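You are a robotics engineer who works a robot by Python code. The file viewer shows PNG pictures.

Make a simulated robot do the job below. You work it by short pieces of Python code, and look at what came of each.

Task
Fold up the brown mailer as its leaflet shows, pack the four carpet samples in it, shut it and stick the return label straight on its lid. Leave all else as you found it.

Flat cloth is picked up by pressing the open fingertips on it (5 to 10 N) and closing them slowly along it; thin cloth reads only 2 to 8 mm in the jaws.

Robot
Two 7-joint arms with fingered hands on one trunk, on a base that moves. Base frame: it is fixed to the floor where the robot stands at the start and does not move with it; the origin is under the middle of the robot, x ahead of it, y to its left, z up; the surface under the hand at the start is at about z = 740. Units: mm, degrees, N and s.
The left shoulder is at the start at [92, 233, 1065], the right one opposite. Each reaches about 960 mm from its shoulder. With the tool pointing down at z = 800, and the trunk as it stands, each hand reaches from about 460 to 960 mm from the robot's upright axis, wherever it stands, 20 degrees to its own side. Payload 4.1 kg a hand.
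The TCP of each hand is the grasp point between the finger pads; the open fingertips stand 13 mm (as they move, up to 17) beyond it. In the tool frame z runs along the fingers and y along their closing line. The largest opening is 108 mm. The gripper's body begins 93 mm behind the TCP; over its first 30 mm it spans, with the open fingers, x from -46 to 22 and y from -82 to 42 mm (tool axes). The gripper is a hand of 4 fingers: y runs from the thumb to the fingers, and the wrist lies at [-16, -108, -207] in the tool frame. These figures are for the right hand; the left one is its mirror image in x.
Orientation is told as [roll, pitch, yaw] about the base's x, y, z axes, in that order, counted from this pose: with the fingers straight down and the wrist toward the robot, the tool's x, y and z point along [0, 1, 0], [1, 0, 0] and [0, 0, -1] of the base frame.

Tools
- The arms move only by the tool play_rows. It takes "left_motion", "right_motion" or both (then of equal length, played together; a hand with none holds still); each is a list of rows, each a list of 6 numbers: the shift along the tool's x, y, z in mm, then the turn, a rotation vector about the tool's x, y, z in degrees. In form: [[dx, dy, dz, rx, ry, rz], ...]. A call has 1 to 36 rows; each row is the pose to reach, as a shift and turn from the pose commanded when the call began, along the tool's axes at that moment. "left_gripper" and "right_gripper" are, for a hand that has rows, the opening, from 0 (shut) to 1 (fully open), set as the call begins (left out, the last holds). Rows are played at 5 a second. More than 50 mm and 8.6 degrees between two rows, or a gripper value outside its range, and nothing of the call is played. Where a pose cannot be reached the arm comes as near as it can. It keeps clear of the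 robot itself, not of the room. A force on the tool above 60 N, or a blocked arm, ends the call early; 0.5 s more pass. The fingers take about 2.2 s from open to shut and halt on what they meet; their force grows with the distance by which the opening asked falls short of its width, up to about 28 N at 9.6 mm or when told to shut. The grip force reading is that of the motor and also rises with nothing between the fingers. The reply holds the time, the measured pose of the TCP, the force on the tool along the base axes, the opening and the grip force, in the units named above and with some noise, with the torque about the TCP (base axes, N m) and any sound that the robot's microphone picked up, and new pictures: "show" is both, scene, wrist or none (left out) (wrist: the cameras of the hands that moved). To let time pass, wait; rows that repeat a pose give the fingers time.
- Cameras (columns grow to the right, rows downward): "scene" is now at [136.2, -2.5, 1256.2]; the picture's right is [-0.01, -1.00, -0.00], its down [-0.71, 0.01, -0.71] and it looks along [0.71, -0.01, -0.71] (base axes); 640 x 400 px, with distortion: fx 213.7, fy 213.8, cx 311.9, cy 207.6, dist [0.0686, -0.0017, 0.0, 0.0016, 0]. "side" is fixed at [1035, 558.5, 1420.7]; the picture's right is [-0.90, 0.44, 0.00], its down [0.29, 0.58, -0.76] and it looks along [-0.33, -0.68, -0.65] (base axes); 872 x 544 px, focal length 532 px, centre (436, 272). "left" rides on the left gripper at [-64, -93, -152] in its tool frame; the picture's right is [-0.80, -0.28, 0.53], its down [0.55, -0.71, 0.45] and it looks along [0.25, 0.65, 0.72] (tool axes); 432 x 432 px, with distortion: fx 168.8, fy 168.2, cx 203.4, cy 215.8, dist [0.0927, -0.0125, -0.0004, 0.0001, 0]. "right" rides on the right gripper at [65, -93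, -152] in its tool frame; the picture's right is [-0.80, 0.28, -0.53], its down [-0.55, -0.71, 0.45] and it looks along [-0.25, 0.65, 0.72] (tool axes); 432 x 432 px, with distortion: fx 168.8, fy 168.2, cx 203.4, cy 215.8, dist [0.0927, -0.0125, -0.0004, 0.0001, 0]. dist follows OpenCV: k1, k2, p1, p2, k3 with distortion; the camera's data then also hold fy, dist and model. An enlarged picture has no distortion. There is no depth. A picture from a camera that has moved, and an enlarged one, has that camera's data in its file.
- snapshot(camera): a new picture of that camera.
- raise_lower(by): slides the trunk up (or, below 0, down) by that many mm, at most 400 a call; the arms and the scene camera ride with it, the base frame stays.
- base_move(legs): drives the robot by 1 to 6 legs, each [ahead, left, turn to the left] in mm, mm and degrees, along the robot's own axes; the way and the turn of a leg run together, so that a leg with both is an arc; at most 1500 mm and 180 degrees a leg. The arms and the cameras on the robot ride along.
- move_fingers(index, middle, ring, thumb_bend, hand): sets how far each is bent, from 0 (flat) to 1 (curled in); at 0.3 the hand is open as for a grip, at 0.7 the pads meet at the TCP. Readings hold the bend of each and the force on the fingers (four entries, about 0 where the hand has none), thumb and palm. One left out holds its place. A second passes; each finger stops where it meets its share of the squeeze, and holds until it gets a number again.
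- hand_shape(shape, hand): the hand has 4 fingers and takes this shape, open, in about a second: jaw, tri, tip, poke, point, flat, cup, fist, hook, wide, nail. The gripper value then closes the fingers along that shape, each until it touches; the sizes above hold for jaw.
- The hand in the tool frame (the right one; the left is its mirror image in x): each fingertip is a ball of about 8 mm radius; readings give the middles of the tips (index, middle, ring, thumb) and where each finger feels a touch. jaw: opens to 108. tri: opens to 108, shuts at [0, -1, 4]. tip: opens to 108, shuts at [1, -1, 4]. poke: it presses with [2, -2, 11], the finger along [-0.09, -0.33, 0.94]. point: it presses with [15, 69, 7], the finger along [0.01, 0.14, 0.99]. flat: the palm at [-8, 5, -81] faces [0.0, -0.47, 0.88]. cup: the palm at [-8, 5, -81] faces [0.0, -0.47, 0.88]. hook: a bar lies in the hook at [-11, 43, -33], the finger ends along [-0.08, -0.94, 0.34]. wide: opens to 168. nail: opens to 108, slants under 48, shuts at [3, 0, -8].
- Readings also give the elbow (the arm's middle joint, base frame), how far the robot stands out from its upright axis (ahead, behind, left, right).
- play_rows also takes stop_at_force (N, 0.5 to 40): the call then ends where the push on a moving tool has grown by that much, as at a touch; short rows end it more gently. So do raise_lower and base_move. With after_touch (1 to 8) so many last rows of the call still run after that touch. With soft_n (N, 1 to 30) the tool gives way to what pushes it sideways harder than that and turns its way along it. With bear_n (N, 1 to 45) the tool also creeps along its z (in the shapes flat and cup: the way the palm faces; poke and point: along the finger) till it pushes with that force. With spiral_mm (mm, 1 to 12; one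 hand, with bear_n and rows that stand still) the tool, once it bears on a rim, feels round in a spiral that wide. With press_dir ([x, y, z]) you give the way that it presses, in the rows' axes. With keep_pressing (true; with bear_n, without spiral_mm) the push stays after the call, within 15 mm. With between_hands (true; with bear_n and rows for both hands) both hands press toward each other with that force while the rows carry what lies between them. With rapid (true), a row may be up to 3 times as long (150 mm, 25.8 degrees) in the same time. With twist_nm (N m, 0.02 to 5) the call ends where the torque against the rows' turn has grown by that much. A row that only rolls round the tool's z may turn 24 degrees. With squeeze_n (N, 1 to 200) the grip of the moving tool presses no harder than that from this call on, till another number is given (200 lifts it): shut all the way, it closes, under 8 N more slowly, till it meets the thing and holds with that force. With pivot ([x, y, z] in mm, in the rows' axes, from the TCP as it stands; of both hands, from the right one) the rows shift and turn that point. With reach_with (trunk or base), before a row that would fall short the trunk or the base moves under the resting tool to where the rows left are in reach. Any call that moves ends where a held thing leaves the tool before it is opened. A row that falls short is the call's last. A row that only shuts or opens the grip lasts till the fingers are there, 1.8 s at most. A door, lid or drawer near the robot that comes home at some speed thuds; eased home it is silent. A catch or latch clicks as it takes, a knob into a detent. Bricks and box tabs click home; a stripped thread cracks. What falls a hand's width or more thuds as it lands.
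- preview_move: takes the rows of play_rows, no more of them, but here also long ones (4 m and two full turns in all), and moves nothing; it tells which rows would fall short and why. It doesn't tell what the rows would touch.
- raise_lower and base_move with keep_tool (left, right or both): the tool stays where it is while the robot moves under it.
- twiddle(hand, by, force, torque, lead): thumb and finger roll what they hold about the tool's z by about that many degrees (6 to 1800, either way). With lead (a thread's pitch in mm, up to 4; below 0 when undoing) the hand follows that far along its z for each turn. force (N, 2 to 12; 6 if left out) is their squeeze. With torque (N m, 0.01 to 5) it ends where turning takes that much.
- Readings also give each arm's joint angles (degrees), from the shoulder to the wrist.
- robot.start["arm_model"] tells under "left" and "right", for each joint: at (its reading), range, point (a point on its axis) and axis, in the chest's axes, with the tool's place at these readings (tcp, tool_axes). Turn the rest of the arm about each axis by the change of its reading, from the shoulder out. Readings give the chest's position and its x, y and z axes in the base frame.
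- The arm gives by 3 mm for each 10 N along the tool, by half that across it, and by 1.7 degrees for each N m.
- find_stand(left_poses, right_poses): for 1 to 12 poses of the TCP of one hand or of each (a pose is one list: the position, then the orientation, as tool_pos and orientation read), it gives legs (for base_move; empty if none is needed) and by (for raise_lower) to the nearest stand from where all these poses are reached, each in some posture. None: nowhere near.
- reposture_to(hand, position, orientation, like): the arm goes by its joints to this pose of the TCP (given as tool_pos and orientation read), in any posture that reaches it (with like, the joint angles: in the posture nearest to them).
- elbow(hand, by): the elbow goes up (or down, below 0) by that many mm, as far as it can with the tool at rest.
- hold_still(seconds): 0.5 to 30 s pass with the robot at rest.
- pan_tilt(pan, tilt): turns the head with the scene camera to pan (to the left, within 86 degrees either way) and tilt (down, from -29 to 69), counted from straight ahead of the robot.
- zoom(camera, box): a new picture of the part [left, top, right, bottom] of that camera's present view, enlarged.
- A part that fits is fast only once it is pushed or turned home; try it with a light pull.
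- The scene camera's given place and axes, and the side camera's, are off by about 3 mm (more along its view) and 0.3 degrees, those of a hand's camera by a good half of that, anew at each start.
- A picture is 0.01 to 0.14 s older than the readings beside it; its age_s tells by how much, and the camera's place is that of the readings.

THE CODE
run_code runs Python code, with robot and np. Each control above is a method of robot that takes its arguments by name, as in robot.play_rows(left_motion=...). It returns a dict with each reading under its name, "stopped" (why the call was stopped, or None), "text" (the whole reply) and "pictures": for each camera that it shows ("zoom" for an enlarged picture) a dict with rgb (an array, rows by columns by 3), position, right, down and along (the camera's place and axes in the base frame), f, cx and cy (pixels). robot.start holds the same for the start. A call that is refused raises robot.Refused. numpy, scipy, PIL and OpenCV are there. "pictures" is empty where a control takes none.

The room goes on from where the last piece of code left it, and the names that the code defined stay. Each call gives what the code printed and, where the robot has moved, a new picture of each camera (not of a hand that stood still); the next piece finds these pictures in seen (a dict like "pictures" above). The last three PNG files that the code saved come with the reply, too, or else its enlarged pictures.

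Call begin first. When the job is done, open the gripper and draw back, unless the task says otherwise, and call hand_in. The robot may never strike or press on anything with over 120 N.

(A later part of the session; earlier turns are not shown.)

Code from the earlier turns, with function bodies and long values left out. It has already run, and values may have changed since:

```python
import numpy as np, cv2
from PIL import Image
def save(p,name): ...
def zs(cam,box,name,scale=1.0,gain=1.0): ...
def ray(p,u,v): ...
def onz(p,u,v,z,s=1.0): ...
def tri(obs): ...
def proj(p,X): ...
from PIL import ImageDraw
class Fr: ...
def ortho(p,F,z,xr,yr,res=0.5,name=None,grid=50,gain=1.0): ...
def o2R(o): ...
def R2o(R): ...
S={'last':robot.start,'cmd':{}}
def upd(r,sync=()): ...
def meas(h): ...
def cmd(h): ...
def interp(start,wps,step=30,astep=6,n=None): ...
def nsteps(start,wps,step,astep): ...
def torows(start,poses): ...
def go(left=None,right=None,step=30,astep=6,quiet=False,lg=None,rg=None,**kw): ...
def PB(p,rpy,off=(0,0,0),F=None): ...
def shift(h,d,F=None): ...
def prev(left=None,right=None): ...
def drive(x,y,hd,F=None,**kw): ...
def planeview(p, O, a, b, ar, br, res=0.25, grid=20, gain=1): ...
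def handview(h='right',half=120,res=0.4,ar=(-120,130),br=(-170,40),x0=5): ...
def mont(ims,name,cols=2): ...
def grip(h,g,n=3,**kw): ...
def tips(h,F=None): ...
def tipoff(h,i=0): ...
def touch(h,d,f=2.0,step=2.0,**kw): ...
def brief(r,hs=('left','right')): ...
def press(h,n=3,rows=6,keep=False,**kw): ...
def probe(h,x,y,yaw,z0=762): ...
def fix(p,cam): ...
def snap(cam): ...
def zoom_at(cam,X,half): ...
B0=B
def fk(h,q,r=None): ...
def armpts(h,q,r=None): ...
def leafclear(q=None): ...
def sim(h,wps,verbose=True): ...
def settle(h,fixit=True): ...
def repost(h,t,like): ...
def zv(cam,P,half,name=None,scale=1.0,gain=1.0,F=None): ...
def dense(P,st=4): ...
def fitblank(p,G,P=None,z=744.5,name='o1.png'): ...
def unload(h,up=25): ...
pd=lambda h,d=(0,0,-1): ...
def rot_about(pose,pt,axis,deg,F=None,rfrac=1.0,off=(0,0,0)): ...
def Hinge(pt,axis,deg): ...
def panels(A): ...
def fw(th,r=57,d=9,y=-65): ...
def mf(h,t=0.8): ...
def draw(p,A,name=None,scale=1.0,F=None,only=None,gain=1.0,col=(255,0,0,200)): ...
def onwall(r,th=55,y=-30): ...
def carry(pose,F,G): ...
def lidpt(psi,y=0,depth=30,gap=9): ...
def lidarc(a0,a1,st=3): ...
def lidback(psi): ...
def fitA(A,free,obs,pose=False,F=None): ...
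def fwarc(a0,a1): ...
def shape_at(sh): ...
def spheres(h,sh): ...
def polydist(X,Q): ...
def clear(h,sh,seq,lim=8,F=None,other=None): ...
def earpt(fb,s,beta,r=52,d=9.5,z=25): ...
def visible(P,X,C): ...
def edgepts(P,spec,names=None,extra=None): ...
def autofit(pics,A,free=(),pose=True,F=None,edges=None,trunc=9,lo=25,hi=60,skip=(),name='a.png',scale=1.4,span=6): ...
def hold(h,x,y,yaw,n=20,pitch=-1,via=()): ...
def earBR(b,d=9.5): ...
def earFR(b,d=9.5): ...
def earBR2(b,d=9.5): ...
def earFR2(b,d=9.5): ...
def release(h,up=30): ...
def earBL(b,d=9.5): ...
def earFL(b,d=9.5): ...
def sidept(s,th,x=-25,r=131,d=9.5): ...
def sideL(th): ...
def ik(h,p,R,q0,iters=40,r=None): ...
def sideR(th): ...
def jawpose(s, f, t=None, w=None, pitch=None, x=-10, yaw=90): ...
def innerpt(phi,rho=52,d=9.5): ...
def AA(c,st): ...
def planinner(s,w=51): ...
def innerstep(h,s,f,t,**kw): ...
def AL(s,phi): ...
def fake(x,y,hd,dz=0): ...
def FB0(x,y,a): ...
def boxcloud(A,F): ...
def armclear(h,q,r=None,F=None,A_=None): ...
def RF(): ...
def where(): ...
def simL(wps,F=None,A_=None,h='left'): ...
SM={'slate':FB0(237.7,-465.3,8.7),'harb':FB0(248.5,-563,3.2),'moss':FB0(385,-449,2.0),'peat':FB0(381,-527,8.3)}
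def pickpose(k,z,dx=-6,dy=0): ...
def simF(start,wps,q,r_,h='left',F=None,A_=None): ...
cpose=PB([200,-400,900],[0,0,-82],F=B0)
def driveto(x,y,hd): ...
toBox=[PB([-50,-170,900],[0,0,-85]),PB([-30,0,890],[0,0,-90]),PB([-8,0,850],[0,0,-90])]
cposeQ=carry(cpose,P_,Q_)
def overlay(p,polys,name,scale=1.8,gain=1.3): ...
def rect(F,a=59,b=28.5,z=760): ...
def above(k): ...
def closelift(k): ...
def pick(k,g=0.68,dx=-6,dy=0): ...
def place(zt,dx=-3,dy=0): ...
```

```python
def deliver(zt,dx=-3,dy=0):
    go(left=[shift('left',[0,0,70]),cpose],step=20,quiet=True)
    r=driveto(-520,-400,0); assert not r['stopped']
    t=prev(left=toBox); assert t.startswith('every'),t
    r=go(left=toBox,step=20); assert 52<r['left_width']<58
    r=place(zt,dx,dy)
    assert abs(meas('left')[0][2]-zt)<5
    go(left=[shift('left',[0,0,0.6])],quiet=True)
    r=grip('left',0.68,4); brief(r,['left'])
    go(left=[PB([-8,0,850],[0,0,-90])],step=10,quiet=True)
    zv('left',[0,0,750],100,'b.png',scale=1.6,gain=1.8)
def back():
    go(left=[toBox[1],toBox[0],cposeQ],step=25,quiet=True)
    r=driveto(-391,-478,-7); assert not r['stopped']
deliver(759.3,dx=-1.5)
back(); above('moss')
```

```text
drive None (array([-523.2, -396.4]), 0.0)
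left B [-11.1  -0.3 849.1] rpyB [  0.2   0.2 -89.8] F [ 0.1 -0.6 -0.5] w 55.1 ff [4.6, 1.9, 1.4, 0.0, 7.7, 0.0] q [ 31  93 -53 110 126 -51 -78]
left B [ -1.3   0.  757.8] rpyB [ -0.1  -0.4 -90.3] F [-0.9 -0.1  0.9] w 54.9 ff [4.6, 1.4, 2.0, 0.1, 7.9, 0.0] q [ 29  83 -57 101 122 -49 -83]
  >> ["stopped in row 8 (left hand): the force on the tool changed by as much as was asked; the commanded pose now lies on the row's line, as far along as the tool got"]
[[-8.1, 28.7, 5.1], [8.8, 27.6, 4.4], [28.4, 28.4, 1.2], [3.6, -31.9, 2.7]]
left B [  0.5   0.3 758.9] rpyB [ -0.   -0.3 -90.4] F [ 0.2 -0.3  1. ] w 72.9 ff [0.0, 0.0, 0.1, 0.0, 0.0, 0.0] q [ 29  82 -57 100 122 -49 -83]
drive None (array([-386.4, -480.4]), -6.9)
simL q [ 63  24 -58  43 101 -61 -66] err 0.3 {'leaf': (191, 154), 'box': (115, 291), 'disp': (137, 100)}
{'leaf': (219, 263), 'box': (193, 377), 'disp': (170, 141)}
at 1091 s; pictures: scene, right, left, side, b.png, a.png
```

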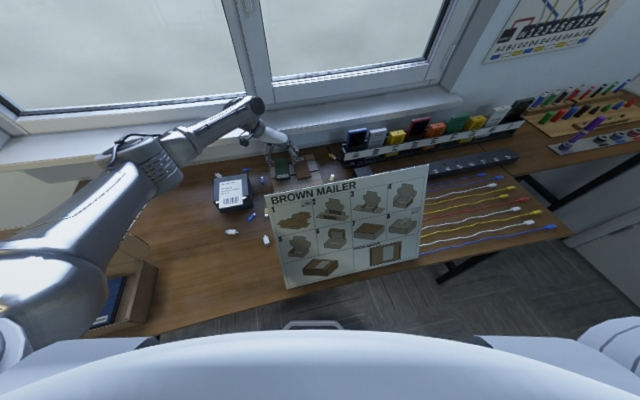

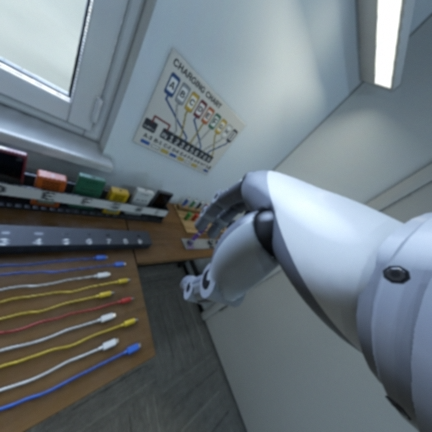

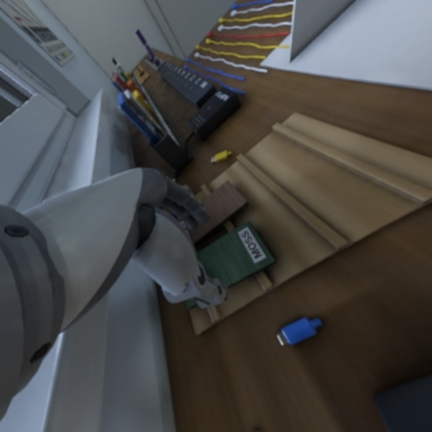

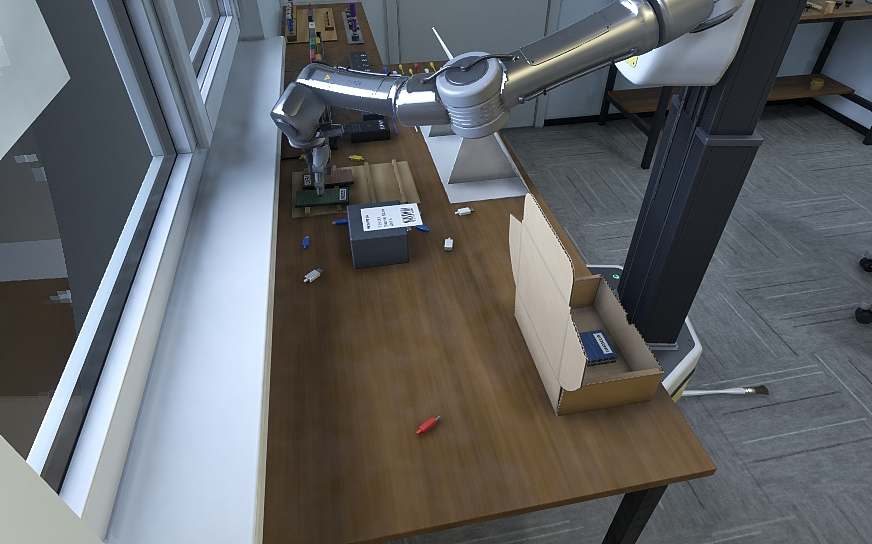

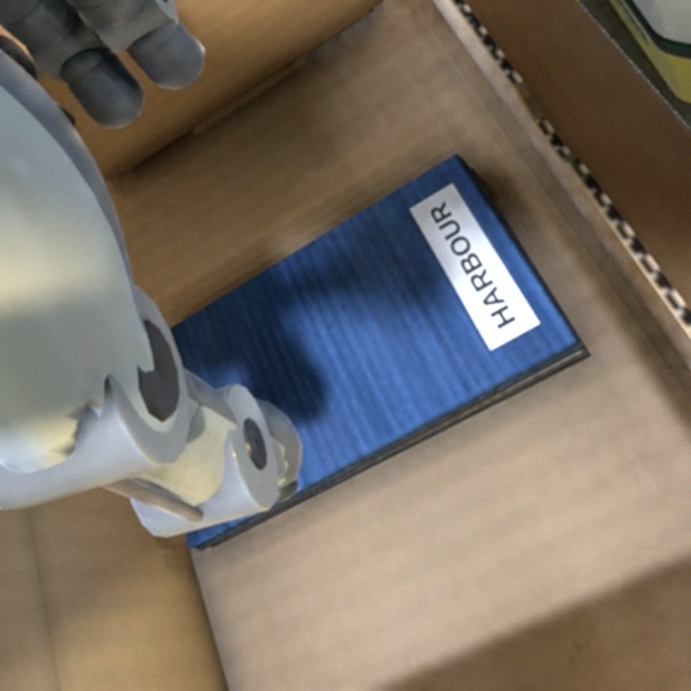

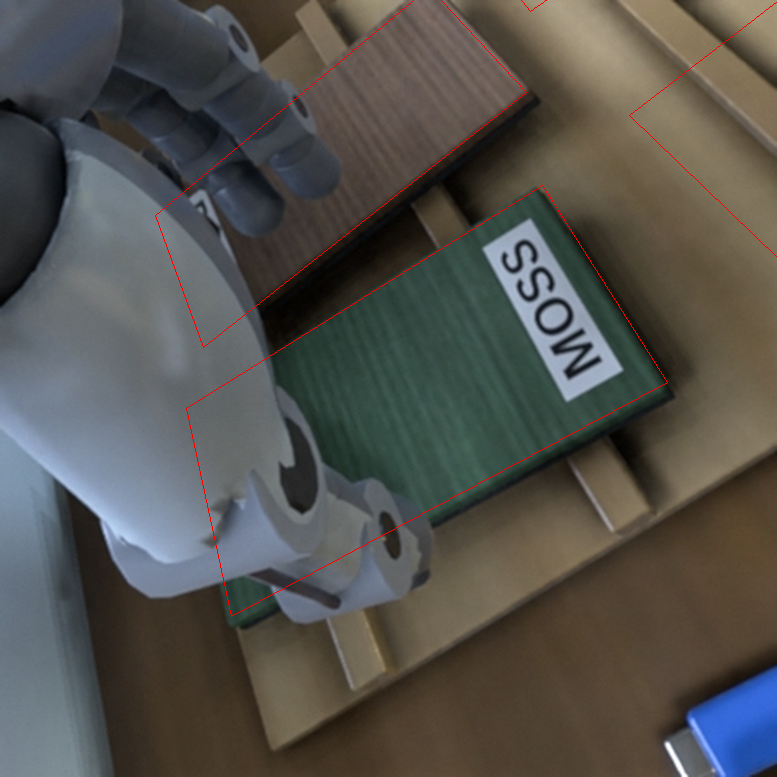

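```python
SM['moss']=FB0(385,-448,2.3); SM['peat']=FB0(381,-527,8.0)
w=[pickpose('peat',800,-6,-4)]
assert simL(w+[pickpose('peat',760)])<3
go(left=w,lg=0.64,step=15,quiet=True); settle('left')
go(left=[pickpose('peat',778,-6,-4)],step=10,quiet=True); settle('left'); print(tips('left',SM['peat']))
p=zv('left',[0,10,758],80,F=SM['peat']); overlay(p,[rect(SM[k]) for k in ('peat','moss')],'a.png',gain=1.8)
zv('scene',[0,20,765],80,'b.png',F=SM['peat'],scale=1.4,gain=1.6)
```

```text
simL q [ 64  19 -60  44  95 -54 -52] err 0.2 {'leaf': (151, 244), 'box': (209, 407), 'disp': (165, 155)}
[[-15.  -46.9 774.2]
 [  2.4 -47.  776.2]
 [ 20.5 -47.2 778.5]
 [ -2.9  36.7 776.7]]
at 1098 s; pictures: scene, left, side, a.png, b.png
```

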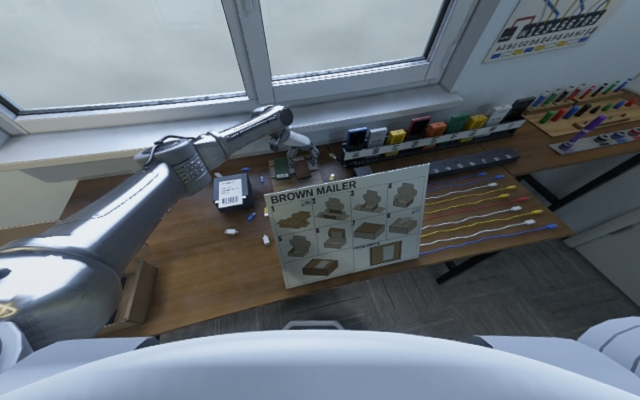

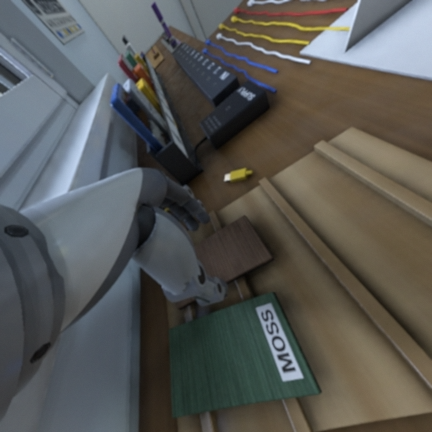

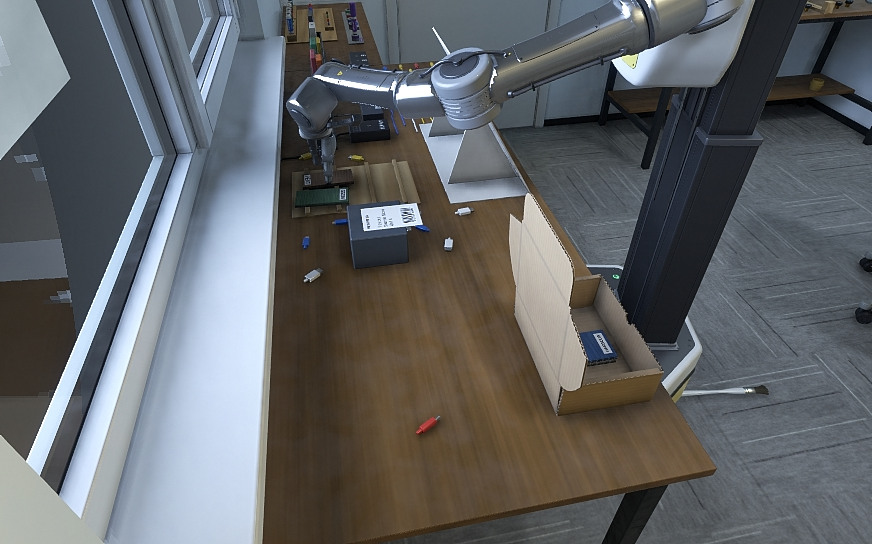

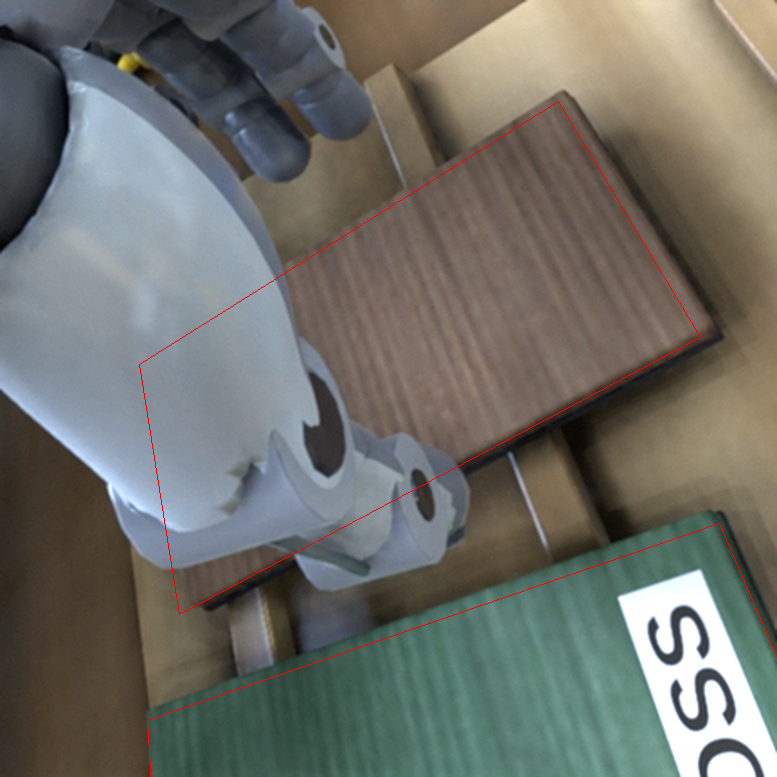

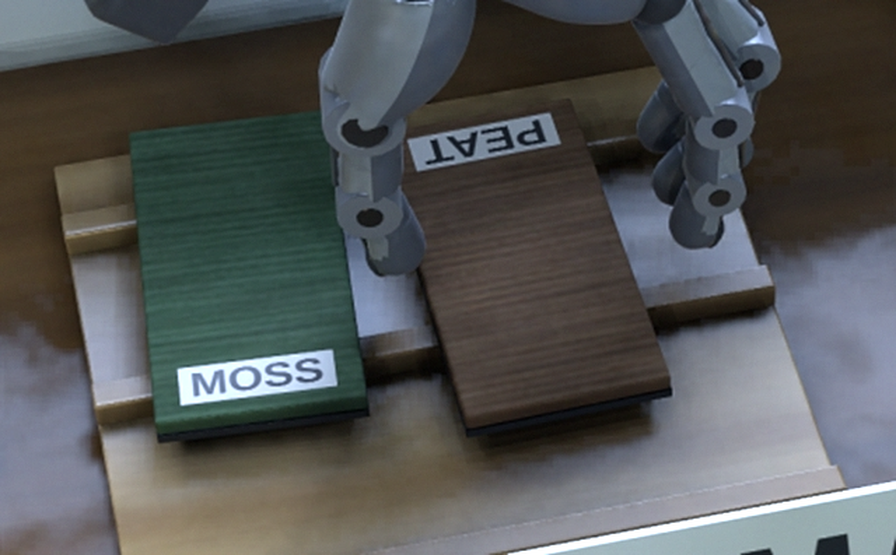

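```python
go(left=[shift('left',[0,2,-6],SM['peat'])],quiet=True); print(tips('left',SM['peat']))
r=go(left=[shift('left',[0,0,-16])],step=2,stop_at_force=2.0); print(r.get('left_touch'),tips('left',SM['peat']))
if meas('left')[0][2]<761.5:
    r=go(left=[shift('left',[0,1,0],SM['peat'])],quiet=True)
    print(closelift('peat'))
```

```text
[[-16.7 -45.1 767.5]
 [  0.7 -45.3 769.6]
 [ 18.7 -45.4 771.9]
 [ -4.7  38.4 769.9]]
left B [ 377.4 -618.7  764.9] rpyB [ -0.4  -0.2 -87.5] F [-0.3 -0.4  0.6] w 68.5 ff [1.0, 0.0, 0.1, 0.1, 0.0, 0.1] q [ 64  21 -61  50  94 -53 -48]
  >> ["stopped in row 6 (left hand): the force on the tool changed by as much as was asked; the commanded pose now lies on the row's line, as far along as the tool got"]
[[-13.5, 44.2, 13.3], None, None, None] [[-16.5 -44.7 761.8]
 [  0.4 -44.8 762. ]
 [ 18.4 -45.  764.3]
 [ -4.8  38.9 762.1]]
at 1100 s; pictures: scene, left, side
```

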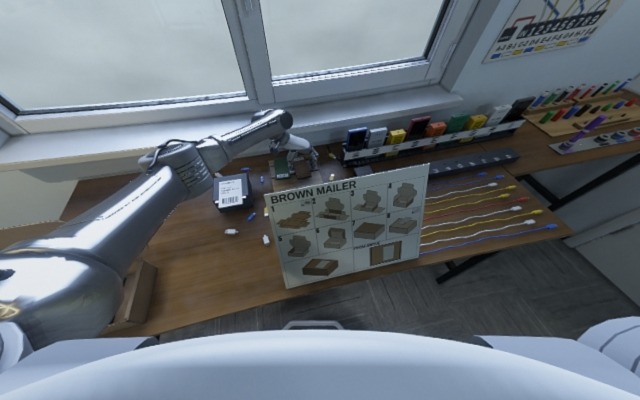

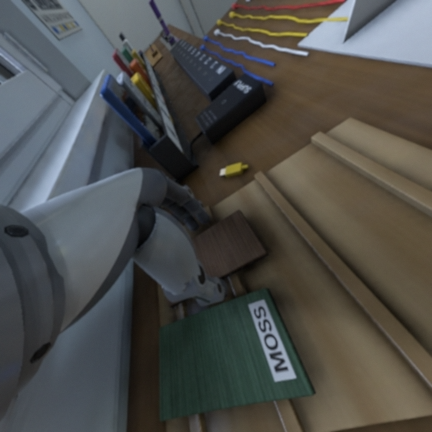

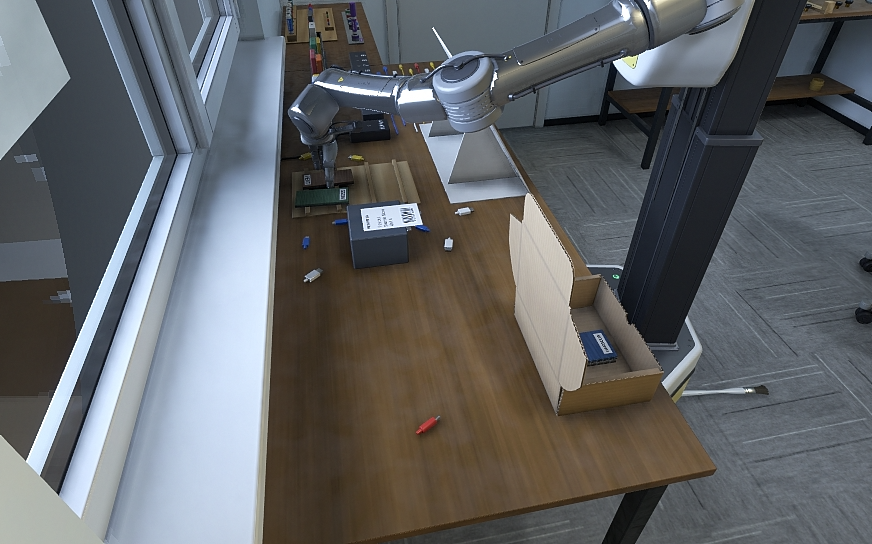

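```python
go(left=[shift('left',[0,0,2]),shift('left',[5,0,2],SM['peat'])],quiet=True); print(tips('left',SM['peat']))
r=go(left=[shift('left',[0,0,-10])],step=2,stop_at_force=2.0); print(r.get('left_touch'),tips('left',SM['peat']))
if meas('left')[0][2]<761.5:
    r=go(left=[shift('left',[0,1,0],SM['peat'])],quiet=True)
    print(closelift('peat'))
```

```text
[[-13.9 -43.8 763.5]
 [  4.7 -43.8 764.4]
 [ 22.7 -44.  766.7]
 [ -0.7  39.9 764.9]]
left B [ 382.9 -619.3  765. ] rpyB [ -0.4  -0.1 -87.5] F [-0.2 -0.3  0.3] w 68.8 ff [0.1, 0.0, 0.1, 0.0, 0.0, 0.1] q [ 65  19 -60  46  95 -54 -51]
  >> ["stopped in row 3 (left hand): the force on the tool changed by as much as was asked; the commanded pose now lies on the row's line, as far along as the tool got"]
None [[-10.7 -45.  761.7]
 [  5.8 -45.6 762. ]
 [ 23.9 -45.8 764.3]
 [  0.4  38.8 762. ]]
at 1102 s; pictures: scene, left, side
```

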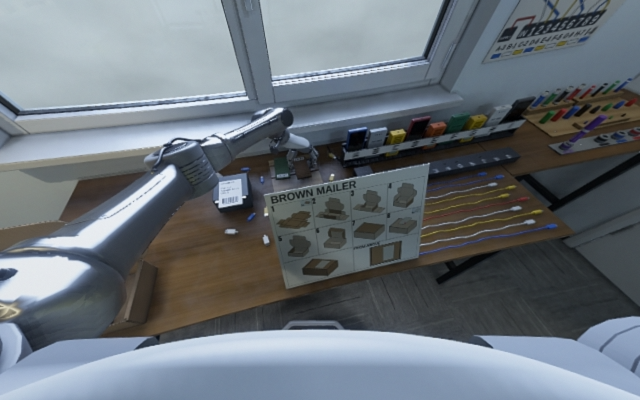

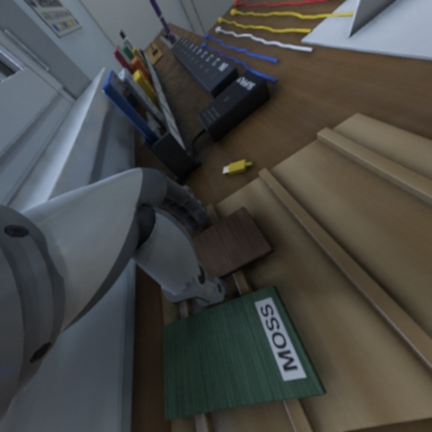

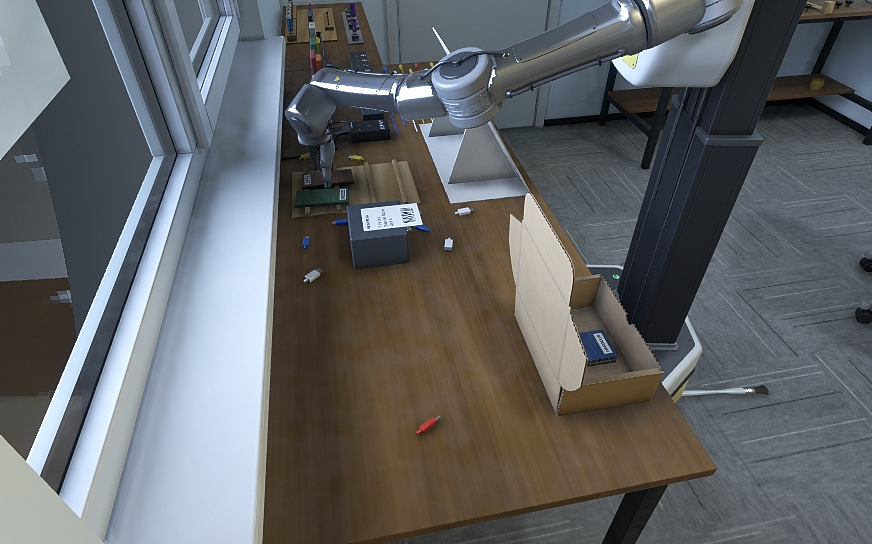

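```python
r=go(left=[shift('left',[0,0,-1.5])]*3,step=1); print(r.get('left_touch'),tips('left',SM['peat']))
zv('scene',[0,-5,760],70,'b.png',F=SM['peat'],scale=1.5,gain=1.8); zv('left',[-5,-40,755],40,'a.png',F=SM['peat'],scale=1.5,gain=2.0)
```

```text
left B [ 383.4 -617.7  764.3] rpyB [ -0.4  -0.1 -87.5] F [-0.3  0.6 -0.5] w 68.8 ff [0.0, 0.1, 0.0, 0.0, 0.1, 0.0] q [ 65  19 -60  45  95 -54 -51]
None [[-10.1 -43.5 761. ]
 [  6.4 -44.1 761.3]
 [ 24.4 -44.2 763.6]
 [  1.   40.3 761.3]]
at 1103 s; pictures: scene, side, b.png, a.png
```

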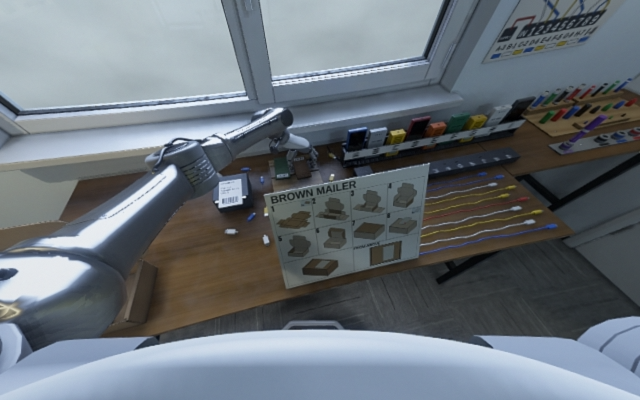

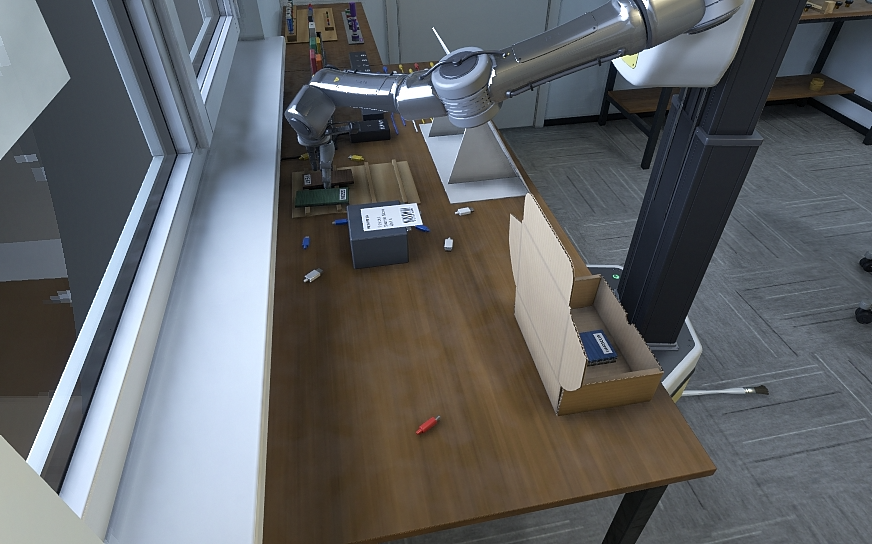

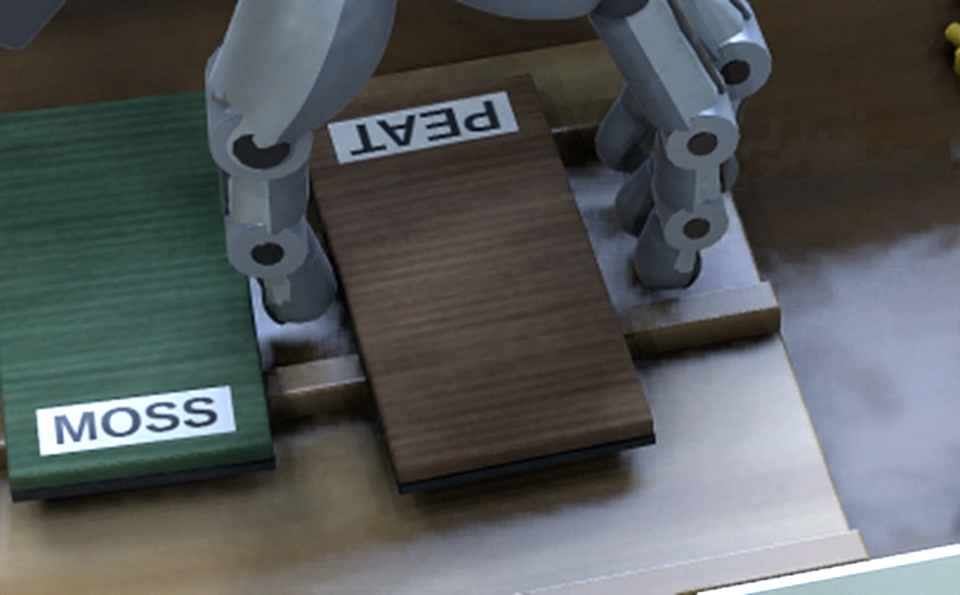

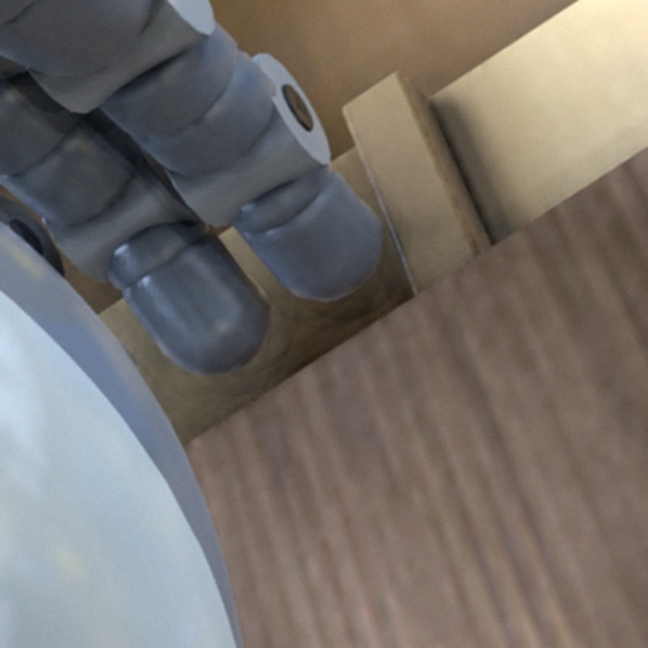

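```python
r=go(left=[shift('left',[0,0,-7])],step=1.5,stop_at_force=3.0); print(r.get('left_touch'),tips('left',SM['peat']))
if meas('left')[0][2]<761.5:
    print(closelift('peat'))
```

```text
left B [ 384.6 -618.6  758.3] rpyB [ -0.4  -0.2 -87.4] F [ 1.6 -0.2  2.2] w 68.4 ff [1.5, 0.9, 0.0, 0.0, 0.0, 0.1] q [ 65  18 -60  44  95 -54 -52]
  >> ["stopped in row 5 (left hand): the force on the tool changed by as much as was asked; the commanded pose now lies on the row's line, as far along as the tool got"]
[[-15.7, 41.6, 5.6], [14.2, 42.2, 13.2], None, None] [[ -8.9 -44.5 755.1]
 [  8.3 -44.5 754.1]
 [ 25.6 -45.1 757.7]
 [  2.   39.4 755.2]]
left B [ 383.  -618.6  759.2] rpyB [ -0.4  -0.1 -87.4] F [-0.3 -1.3 -0.6] w 55.0 ff [4.2, 2.7, 1.1, 0.0, 7.5, 0.0] q [ 65  18 -60  44  95 -54 -52]
[[-10.7 -37.4 755.5]
 [  6.8 -37.3 754.8]
 [ 25.4 -38.8 759. ]
 [  0.1  34.  756. ]] [[-9.4, 30.0, 3.3], [9.6, 29.3, 3.8], [27.5, 29.4, 0.6], [4.2, -31.8, 3.0]]
left B [ 384.5 -618.3  783.5] rpyB [ -0.3   0.1 -87.5] F [-0.4 -0.  -0.5] w 55.4 ff [3.8, 2.6, 1.0, 0.0, 7.5, 0.0] q [ 65  21 -60  50  94 -55 -47]
True
at 1109 s; pictures: scene, left, side, a.png, b.png
```

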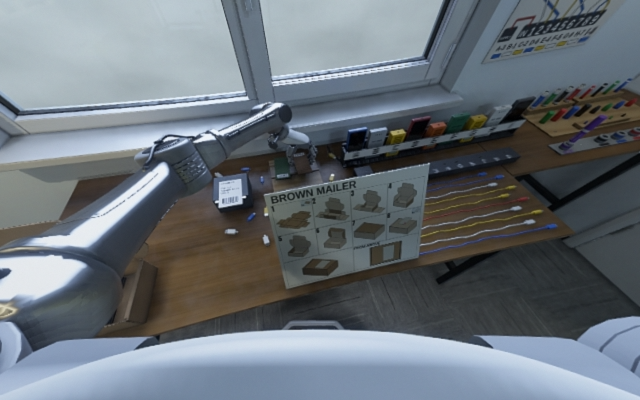

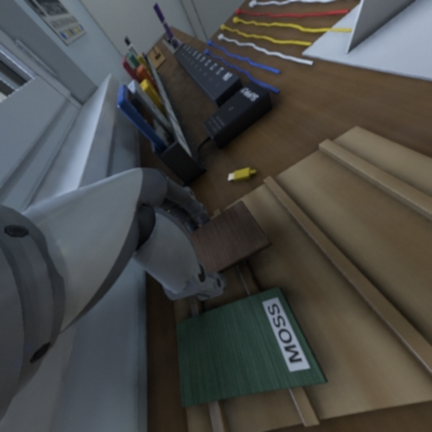

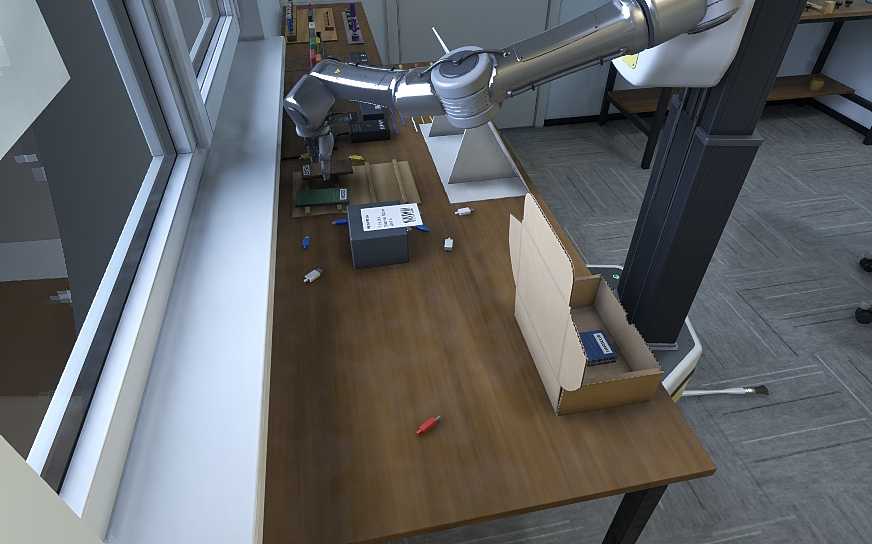

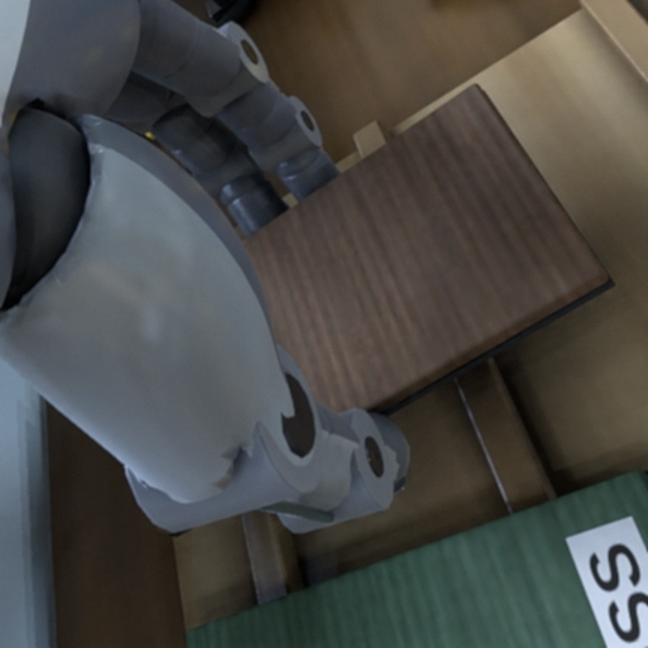

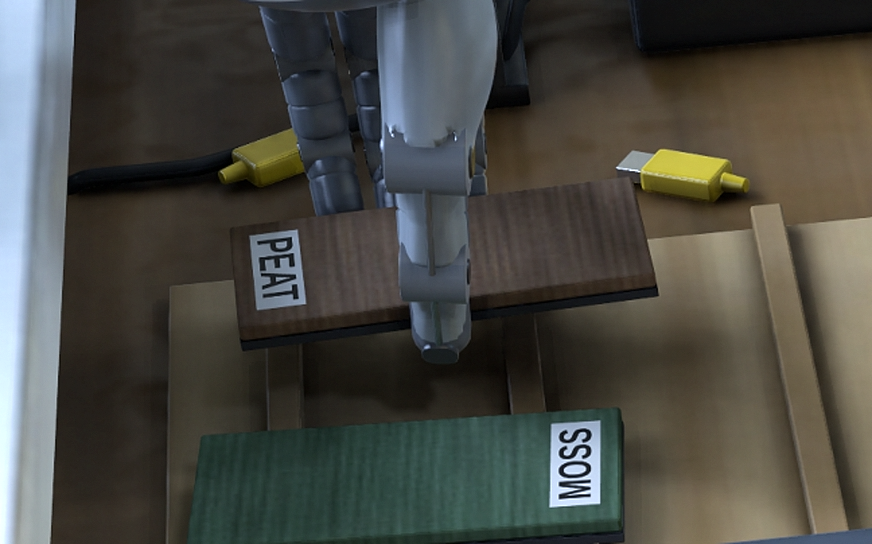

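```python
deliver(765.5,dx=3.0)
back(); above('moss')
```

```text
drive None (array([-524.4, -399.7]), 0.1)
left B [ -9.9   1.  850.6] rpyB [ -0.1  -0.3 -89.9] F [ 0.5 -0.8  0. ] w 55.3 ff [4.1, 2.9, 1.2, 0.0, 8.2, 0.0] q [ 30  92 -50 109 126 -54 -78]
left B [  4.2  -0.4 766.3] rpyB [ -0.1   0.3 -89.9] F [0.1 1.6 0.2] w 55.3 ff [3.7, 2.8, 1.0, 0.1, 7.9, 0.1] q [ 29  82 -54 101 120 -52 -81]
  >> ["stopped in row 7 (left hand): the force on the tool changed by as much as was asked; the commanded pose now lies on the row's line, as far along as the tool got"]
[[-9.4, 28.4, 4.8], [10.2, 29.5, 4.4], [28.1, 29.1, 0.2], [4.2, -31.3, 3.5]]
left B [  7.1   0.2 765. ] rpyB [  0.    0.3 -89.9] F [ 0.8  0.7 -0.1] w 73.8 ff [0.0, 0.0, 0.0, 0.0, 0.0, 0.0] q [ 29  82 -54 101 120 -52 -80]
drive None (array([-389.3, -472.7]), -7.0)
simL q [ 63  24 -57  42 100 -61 -65] err 0.3 {'leaf': (190, 152), 'box': (105, 291), 'disp': (136, 100)}
{'leaf': (220, 264), 'box': (191, 376), 'disp': (172, 142)}
at 1144 s; pictures: scene, right, left, side, b.png, a.png
```

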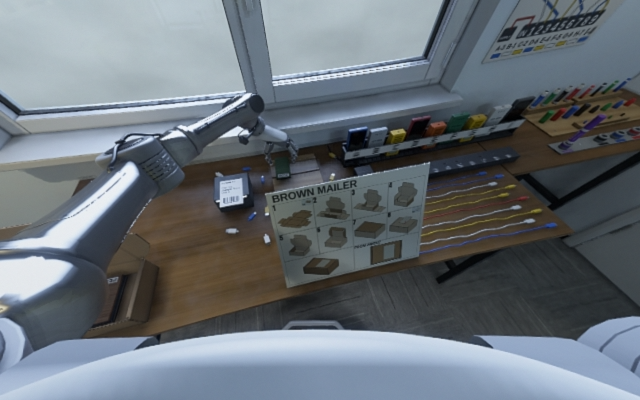

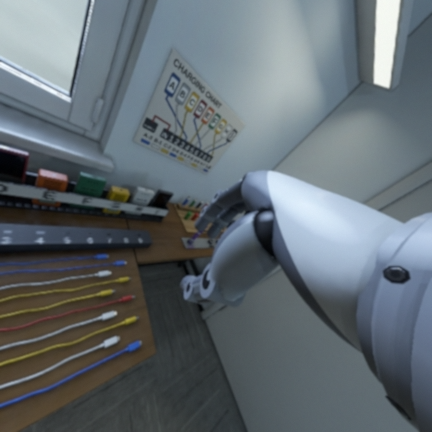

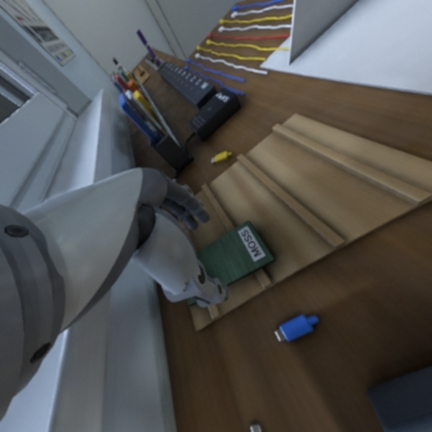

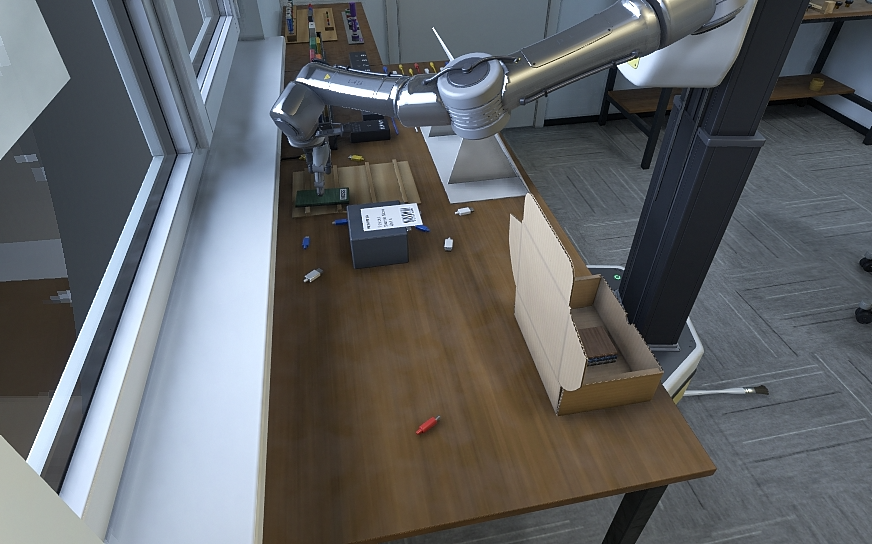

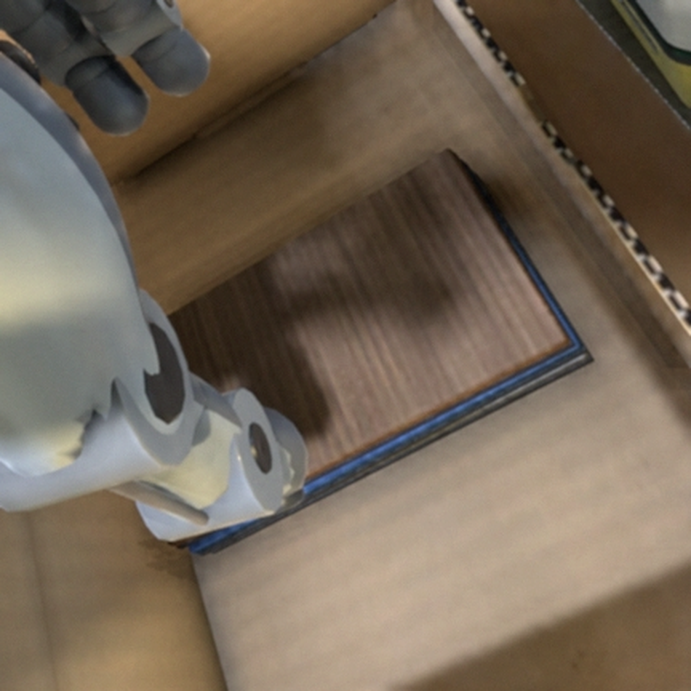

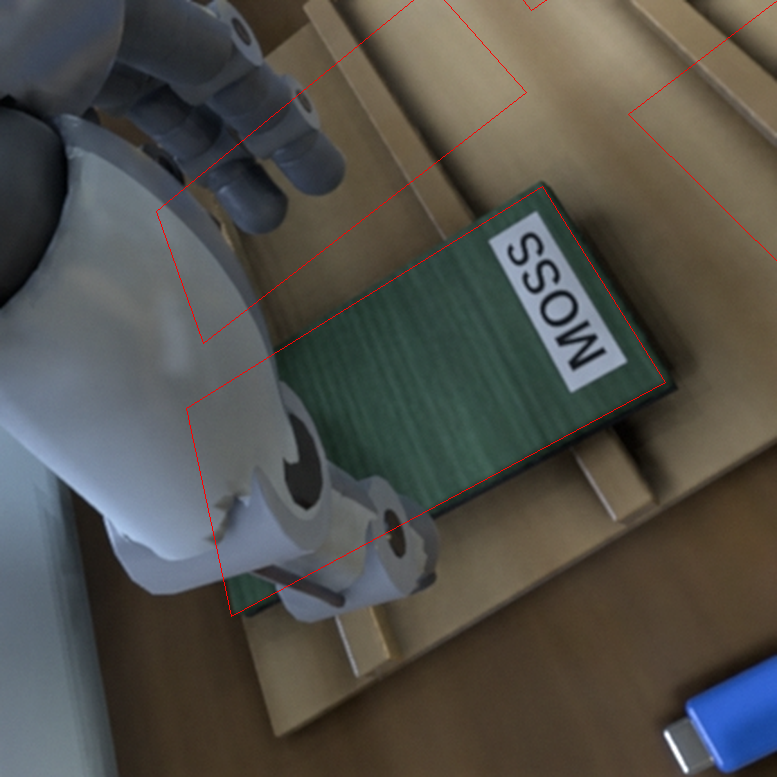

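```python
p=zv('left',[0,0,758],100,F=SM['moss']); print(SM['moss'].l(onz(p,443,238,752.5,1.8)))
def pick(k,g=0.68,dx=-6,dy=0):
    go(left=[pickpose(k,772,dx,dy)],step=10,quiet=True,lg=g); settle('left')
    r=go(left=[pickpose(k,757,dx,dy)],step=2,stop_at_force=3.0); print(r.get('left_touch'))
    if meas('left')[0][2]>761.5: print('stopped high'); return False
    return closelift(k)
ok=pick('moss',dx=-4.5); print(ok)
```

```text
[-28.5 -36.1 752.5]
left B [ 393.5 -536.6  758.1] rpyB [ -0.2  -0.3 -93.3] F [-0.3 -0.4  2.1] w 73.6 ff [0.0, 1.5, 0.1, 0.0, 0.0, 0.1] q [ 62  24 -55  43  98 -62 -65]
  >> ["stopped in row 8 (left hand): the force on the tool changed by as much as was asked; the commanded pose now lies on the row's line, as far along as the tool got"]
[None, [14.1, 44.0, 12.9], None, None]
left B [ 393.2 -535.6  758.1] rpyB [ -0.3  -0.2 -93.3] F [-0.2 -0.6  0.2] w 54.4 ff [4.1, 2.5, 1.0, 0.0, 7.7, 0.0] q [ 62  24 -55  44  98 -62 -65]
[[-13.5 -32.9 754.3]
 [  4.3 -33.  754.3]
 [ 23.4 -33.5 758. ]
 [ -0.4  39.5 754.6]] [[-9.6, 28.2, 3.5], [9.9, 28.7, 4.4], [27.6, 28.2, -0.2], [3.9, -32.2, 3.4]]
left B [ 394.4 -535.4  784.1] rpyB [ -0.3  -0.1 -93.3] F [ 0.2  0.6 -0.3] w 54.9 ff [4.3, 2.6, 1.0, 0.1, 7.8, 0.0] q [ 63  27 -55  49  97 -63 -61]
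True
at 1154 s; pictures: scene, left, side, a.png, b.png
```

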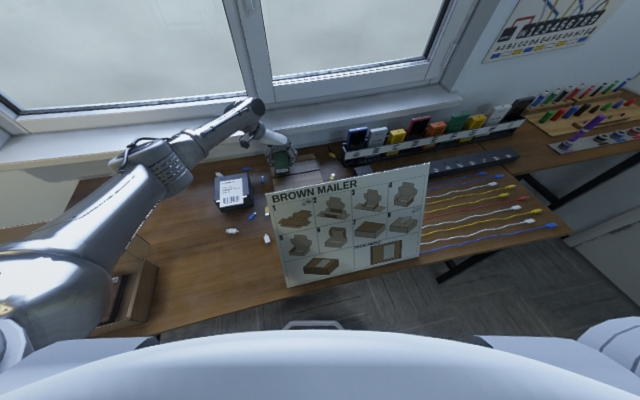

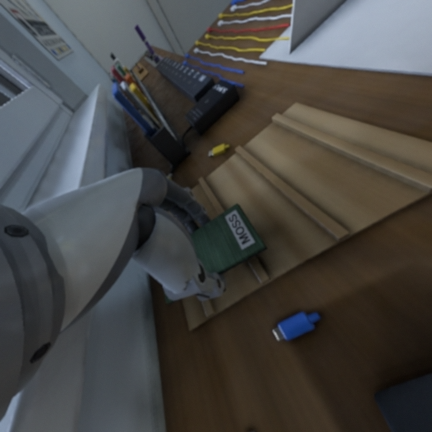

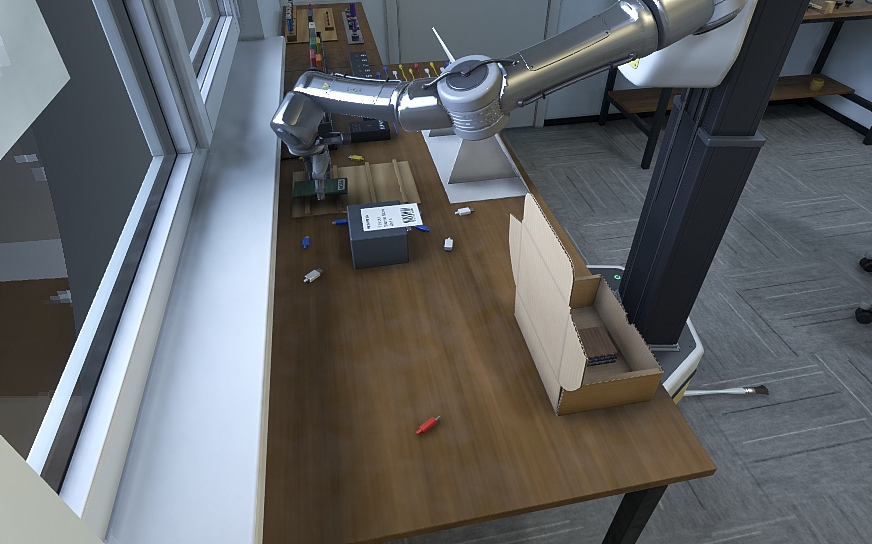

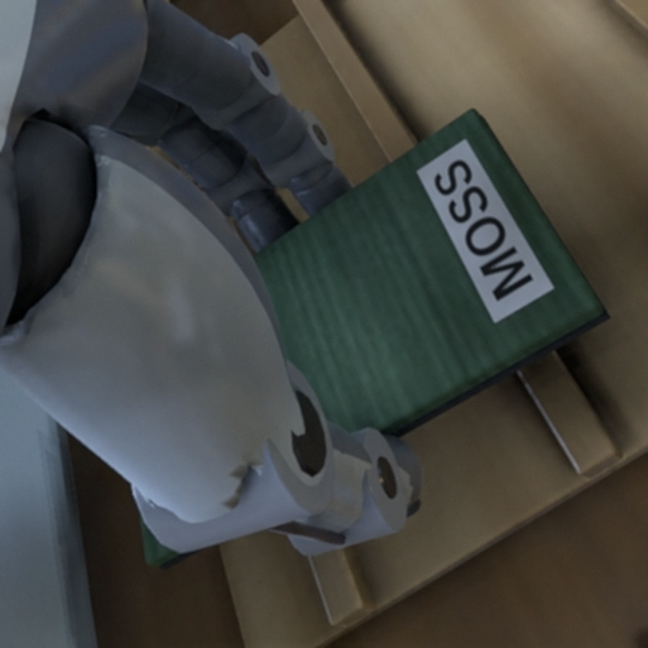

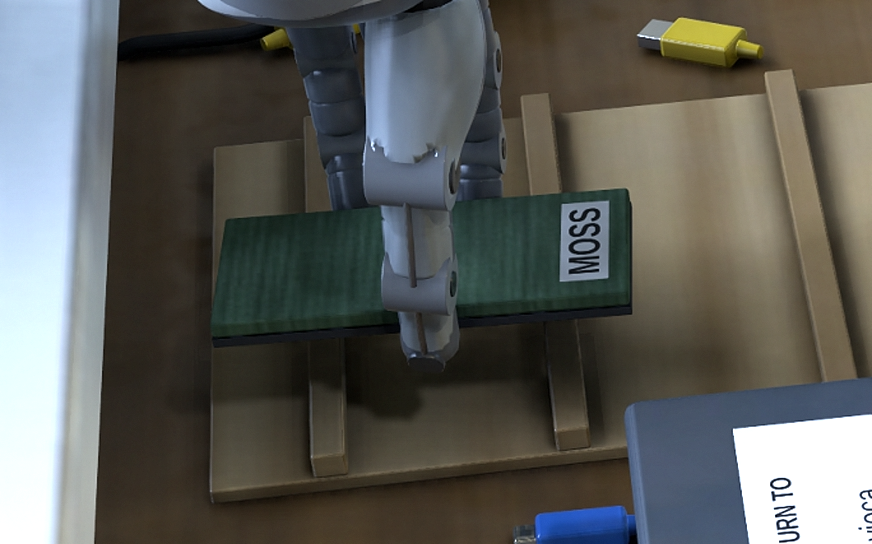

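```python
go(left=[shift('left',[0,0,70]),cpose],step=20,quiet=True)
pLa=zv('left',[200,-268,815],70,'a.png',F=B0,scale=2.0,gain=1.0)
pLb=zv('scene',[220,-265,810],80,'c.png',F=B0,scale=1.5,gain=1.1)
r=driveto(-520,-400,0); assert not r['stopped']
t=prev(left=toBox); assert t.startswith('every'),t
r=go(left=toBox,step=20); assert 52<r['left_width']<58
r=place(772.5,-3,0)
assert abs(meas('left')[0][2]-772.5)<5
go(left=[shift('left',[0,0,0.6])],quiet=True)
r=grip('left',0.68,4); brief(r,['left'])
go(left=[PB([-8,0,850],[0,0,-90]),PB([-60,20,900],[0,0,-80])],step=10,quiet=True)
zv('left',[0,0,760],120,'b.png',scale=1.6,gain=1.6)
```

```text
drive None (array([-520. , -404.1]), 0.6)
left B [ -7.7  -0.9 850.7] rpyB [ -0.3  -0.1 -89.9] F [ 0.4  0.1 -0.7] w 54.3 ff [4.2, 2.0, 1.0, 0.0, 7.4, 0.1] q [ 25  91 -44 109 124 -56 -77]
left B [ -1.8   1.3 775.2] rpyB [  0.4  -0.1 -90.3] F [-0.5 -0.  -0.8] w 54.6 ff [4.2, 2.5, 1.4, 0.0, 7.9, 0.0] q [ 23  82 -47 102 118 -54 -81]
  >> ["stopped in row 6 (left hand): the force on the tool changed by as much as was asked; the commanded pose now lies on the row's line, as far along as the tool got"]
[[-9.0, 28.1, 3.9], [8.6, 29.0, 4.9], [28.3, 29.3, 0.3], [2.4, -32.8, 2.5]]
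left B [ -1.7   1.4 775.3] rpyB [  0.4   0.  -90.3] F [-0.6 -0.5 -0.6] w 75.2 ff [0.0, 0.0, 0.0, 0.1, 0.0, 0.1] q [ 23  82 -47 102 118 -54 -81]
at 1177 s; pictures: scene, right, left, side, a.png, c.png, b.png
```

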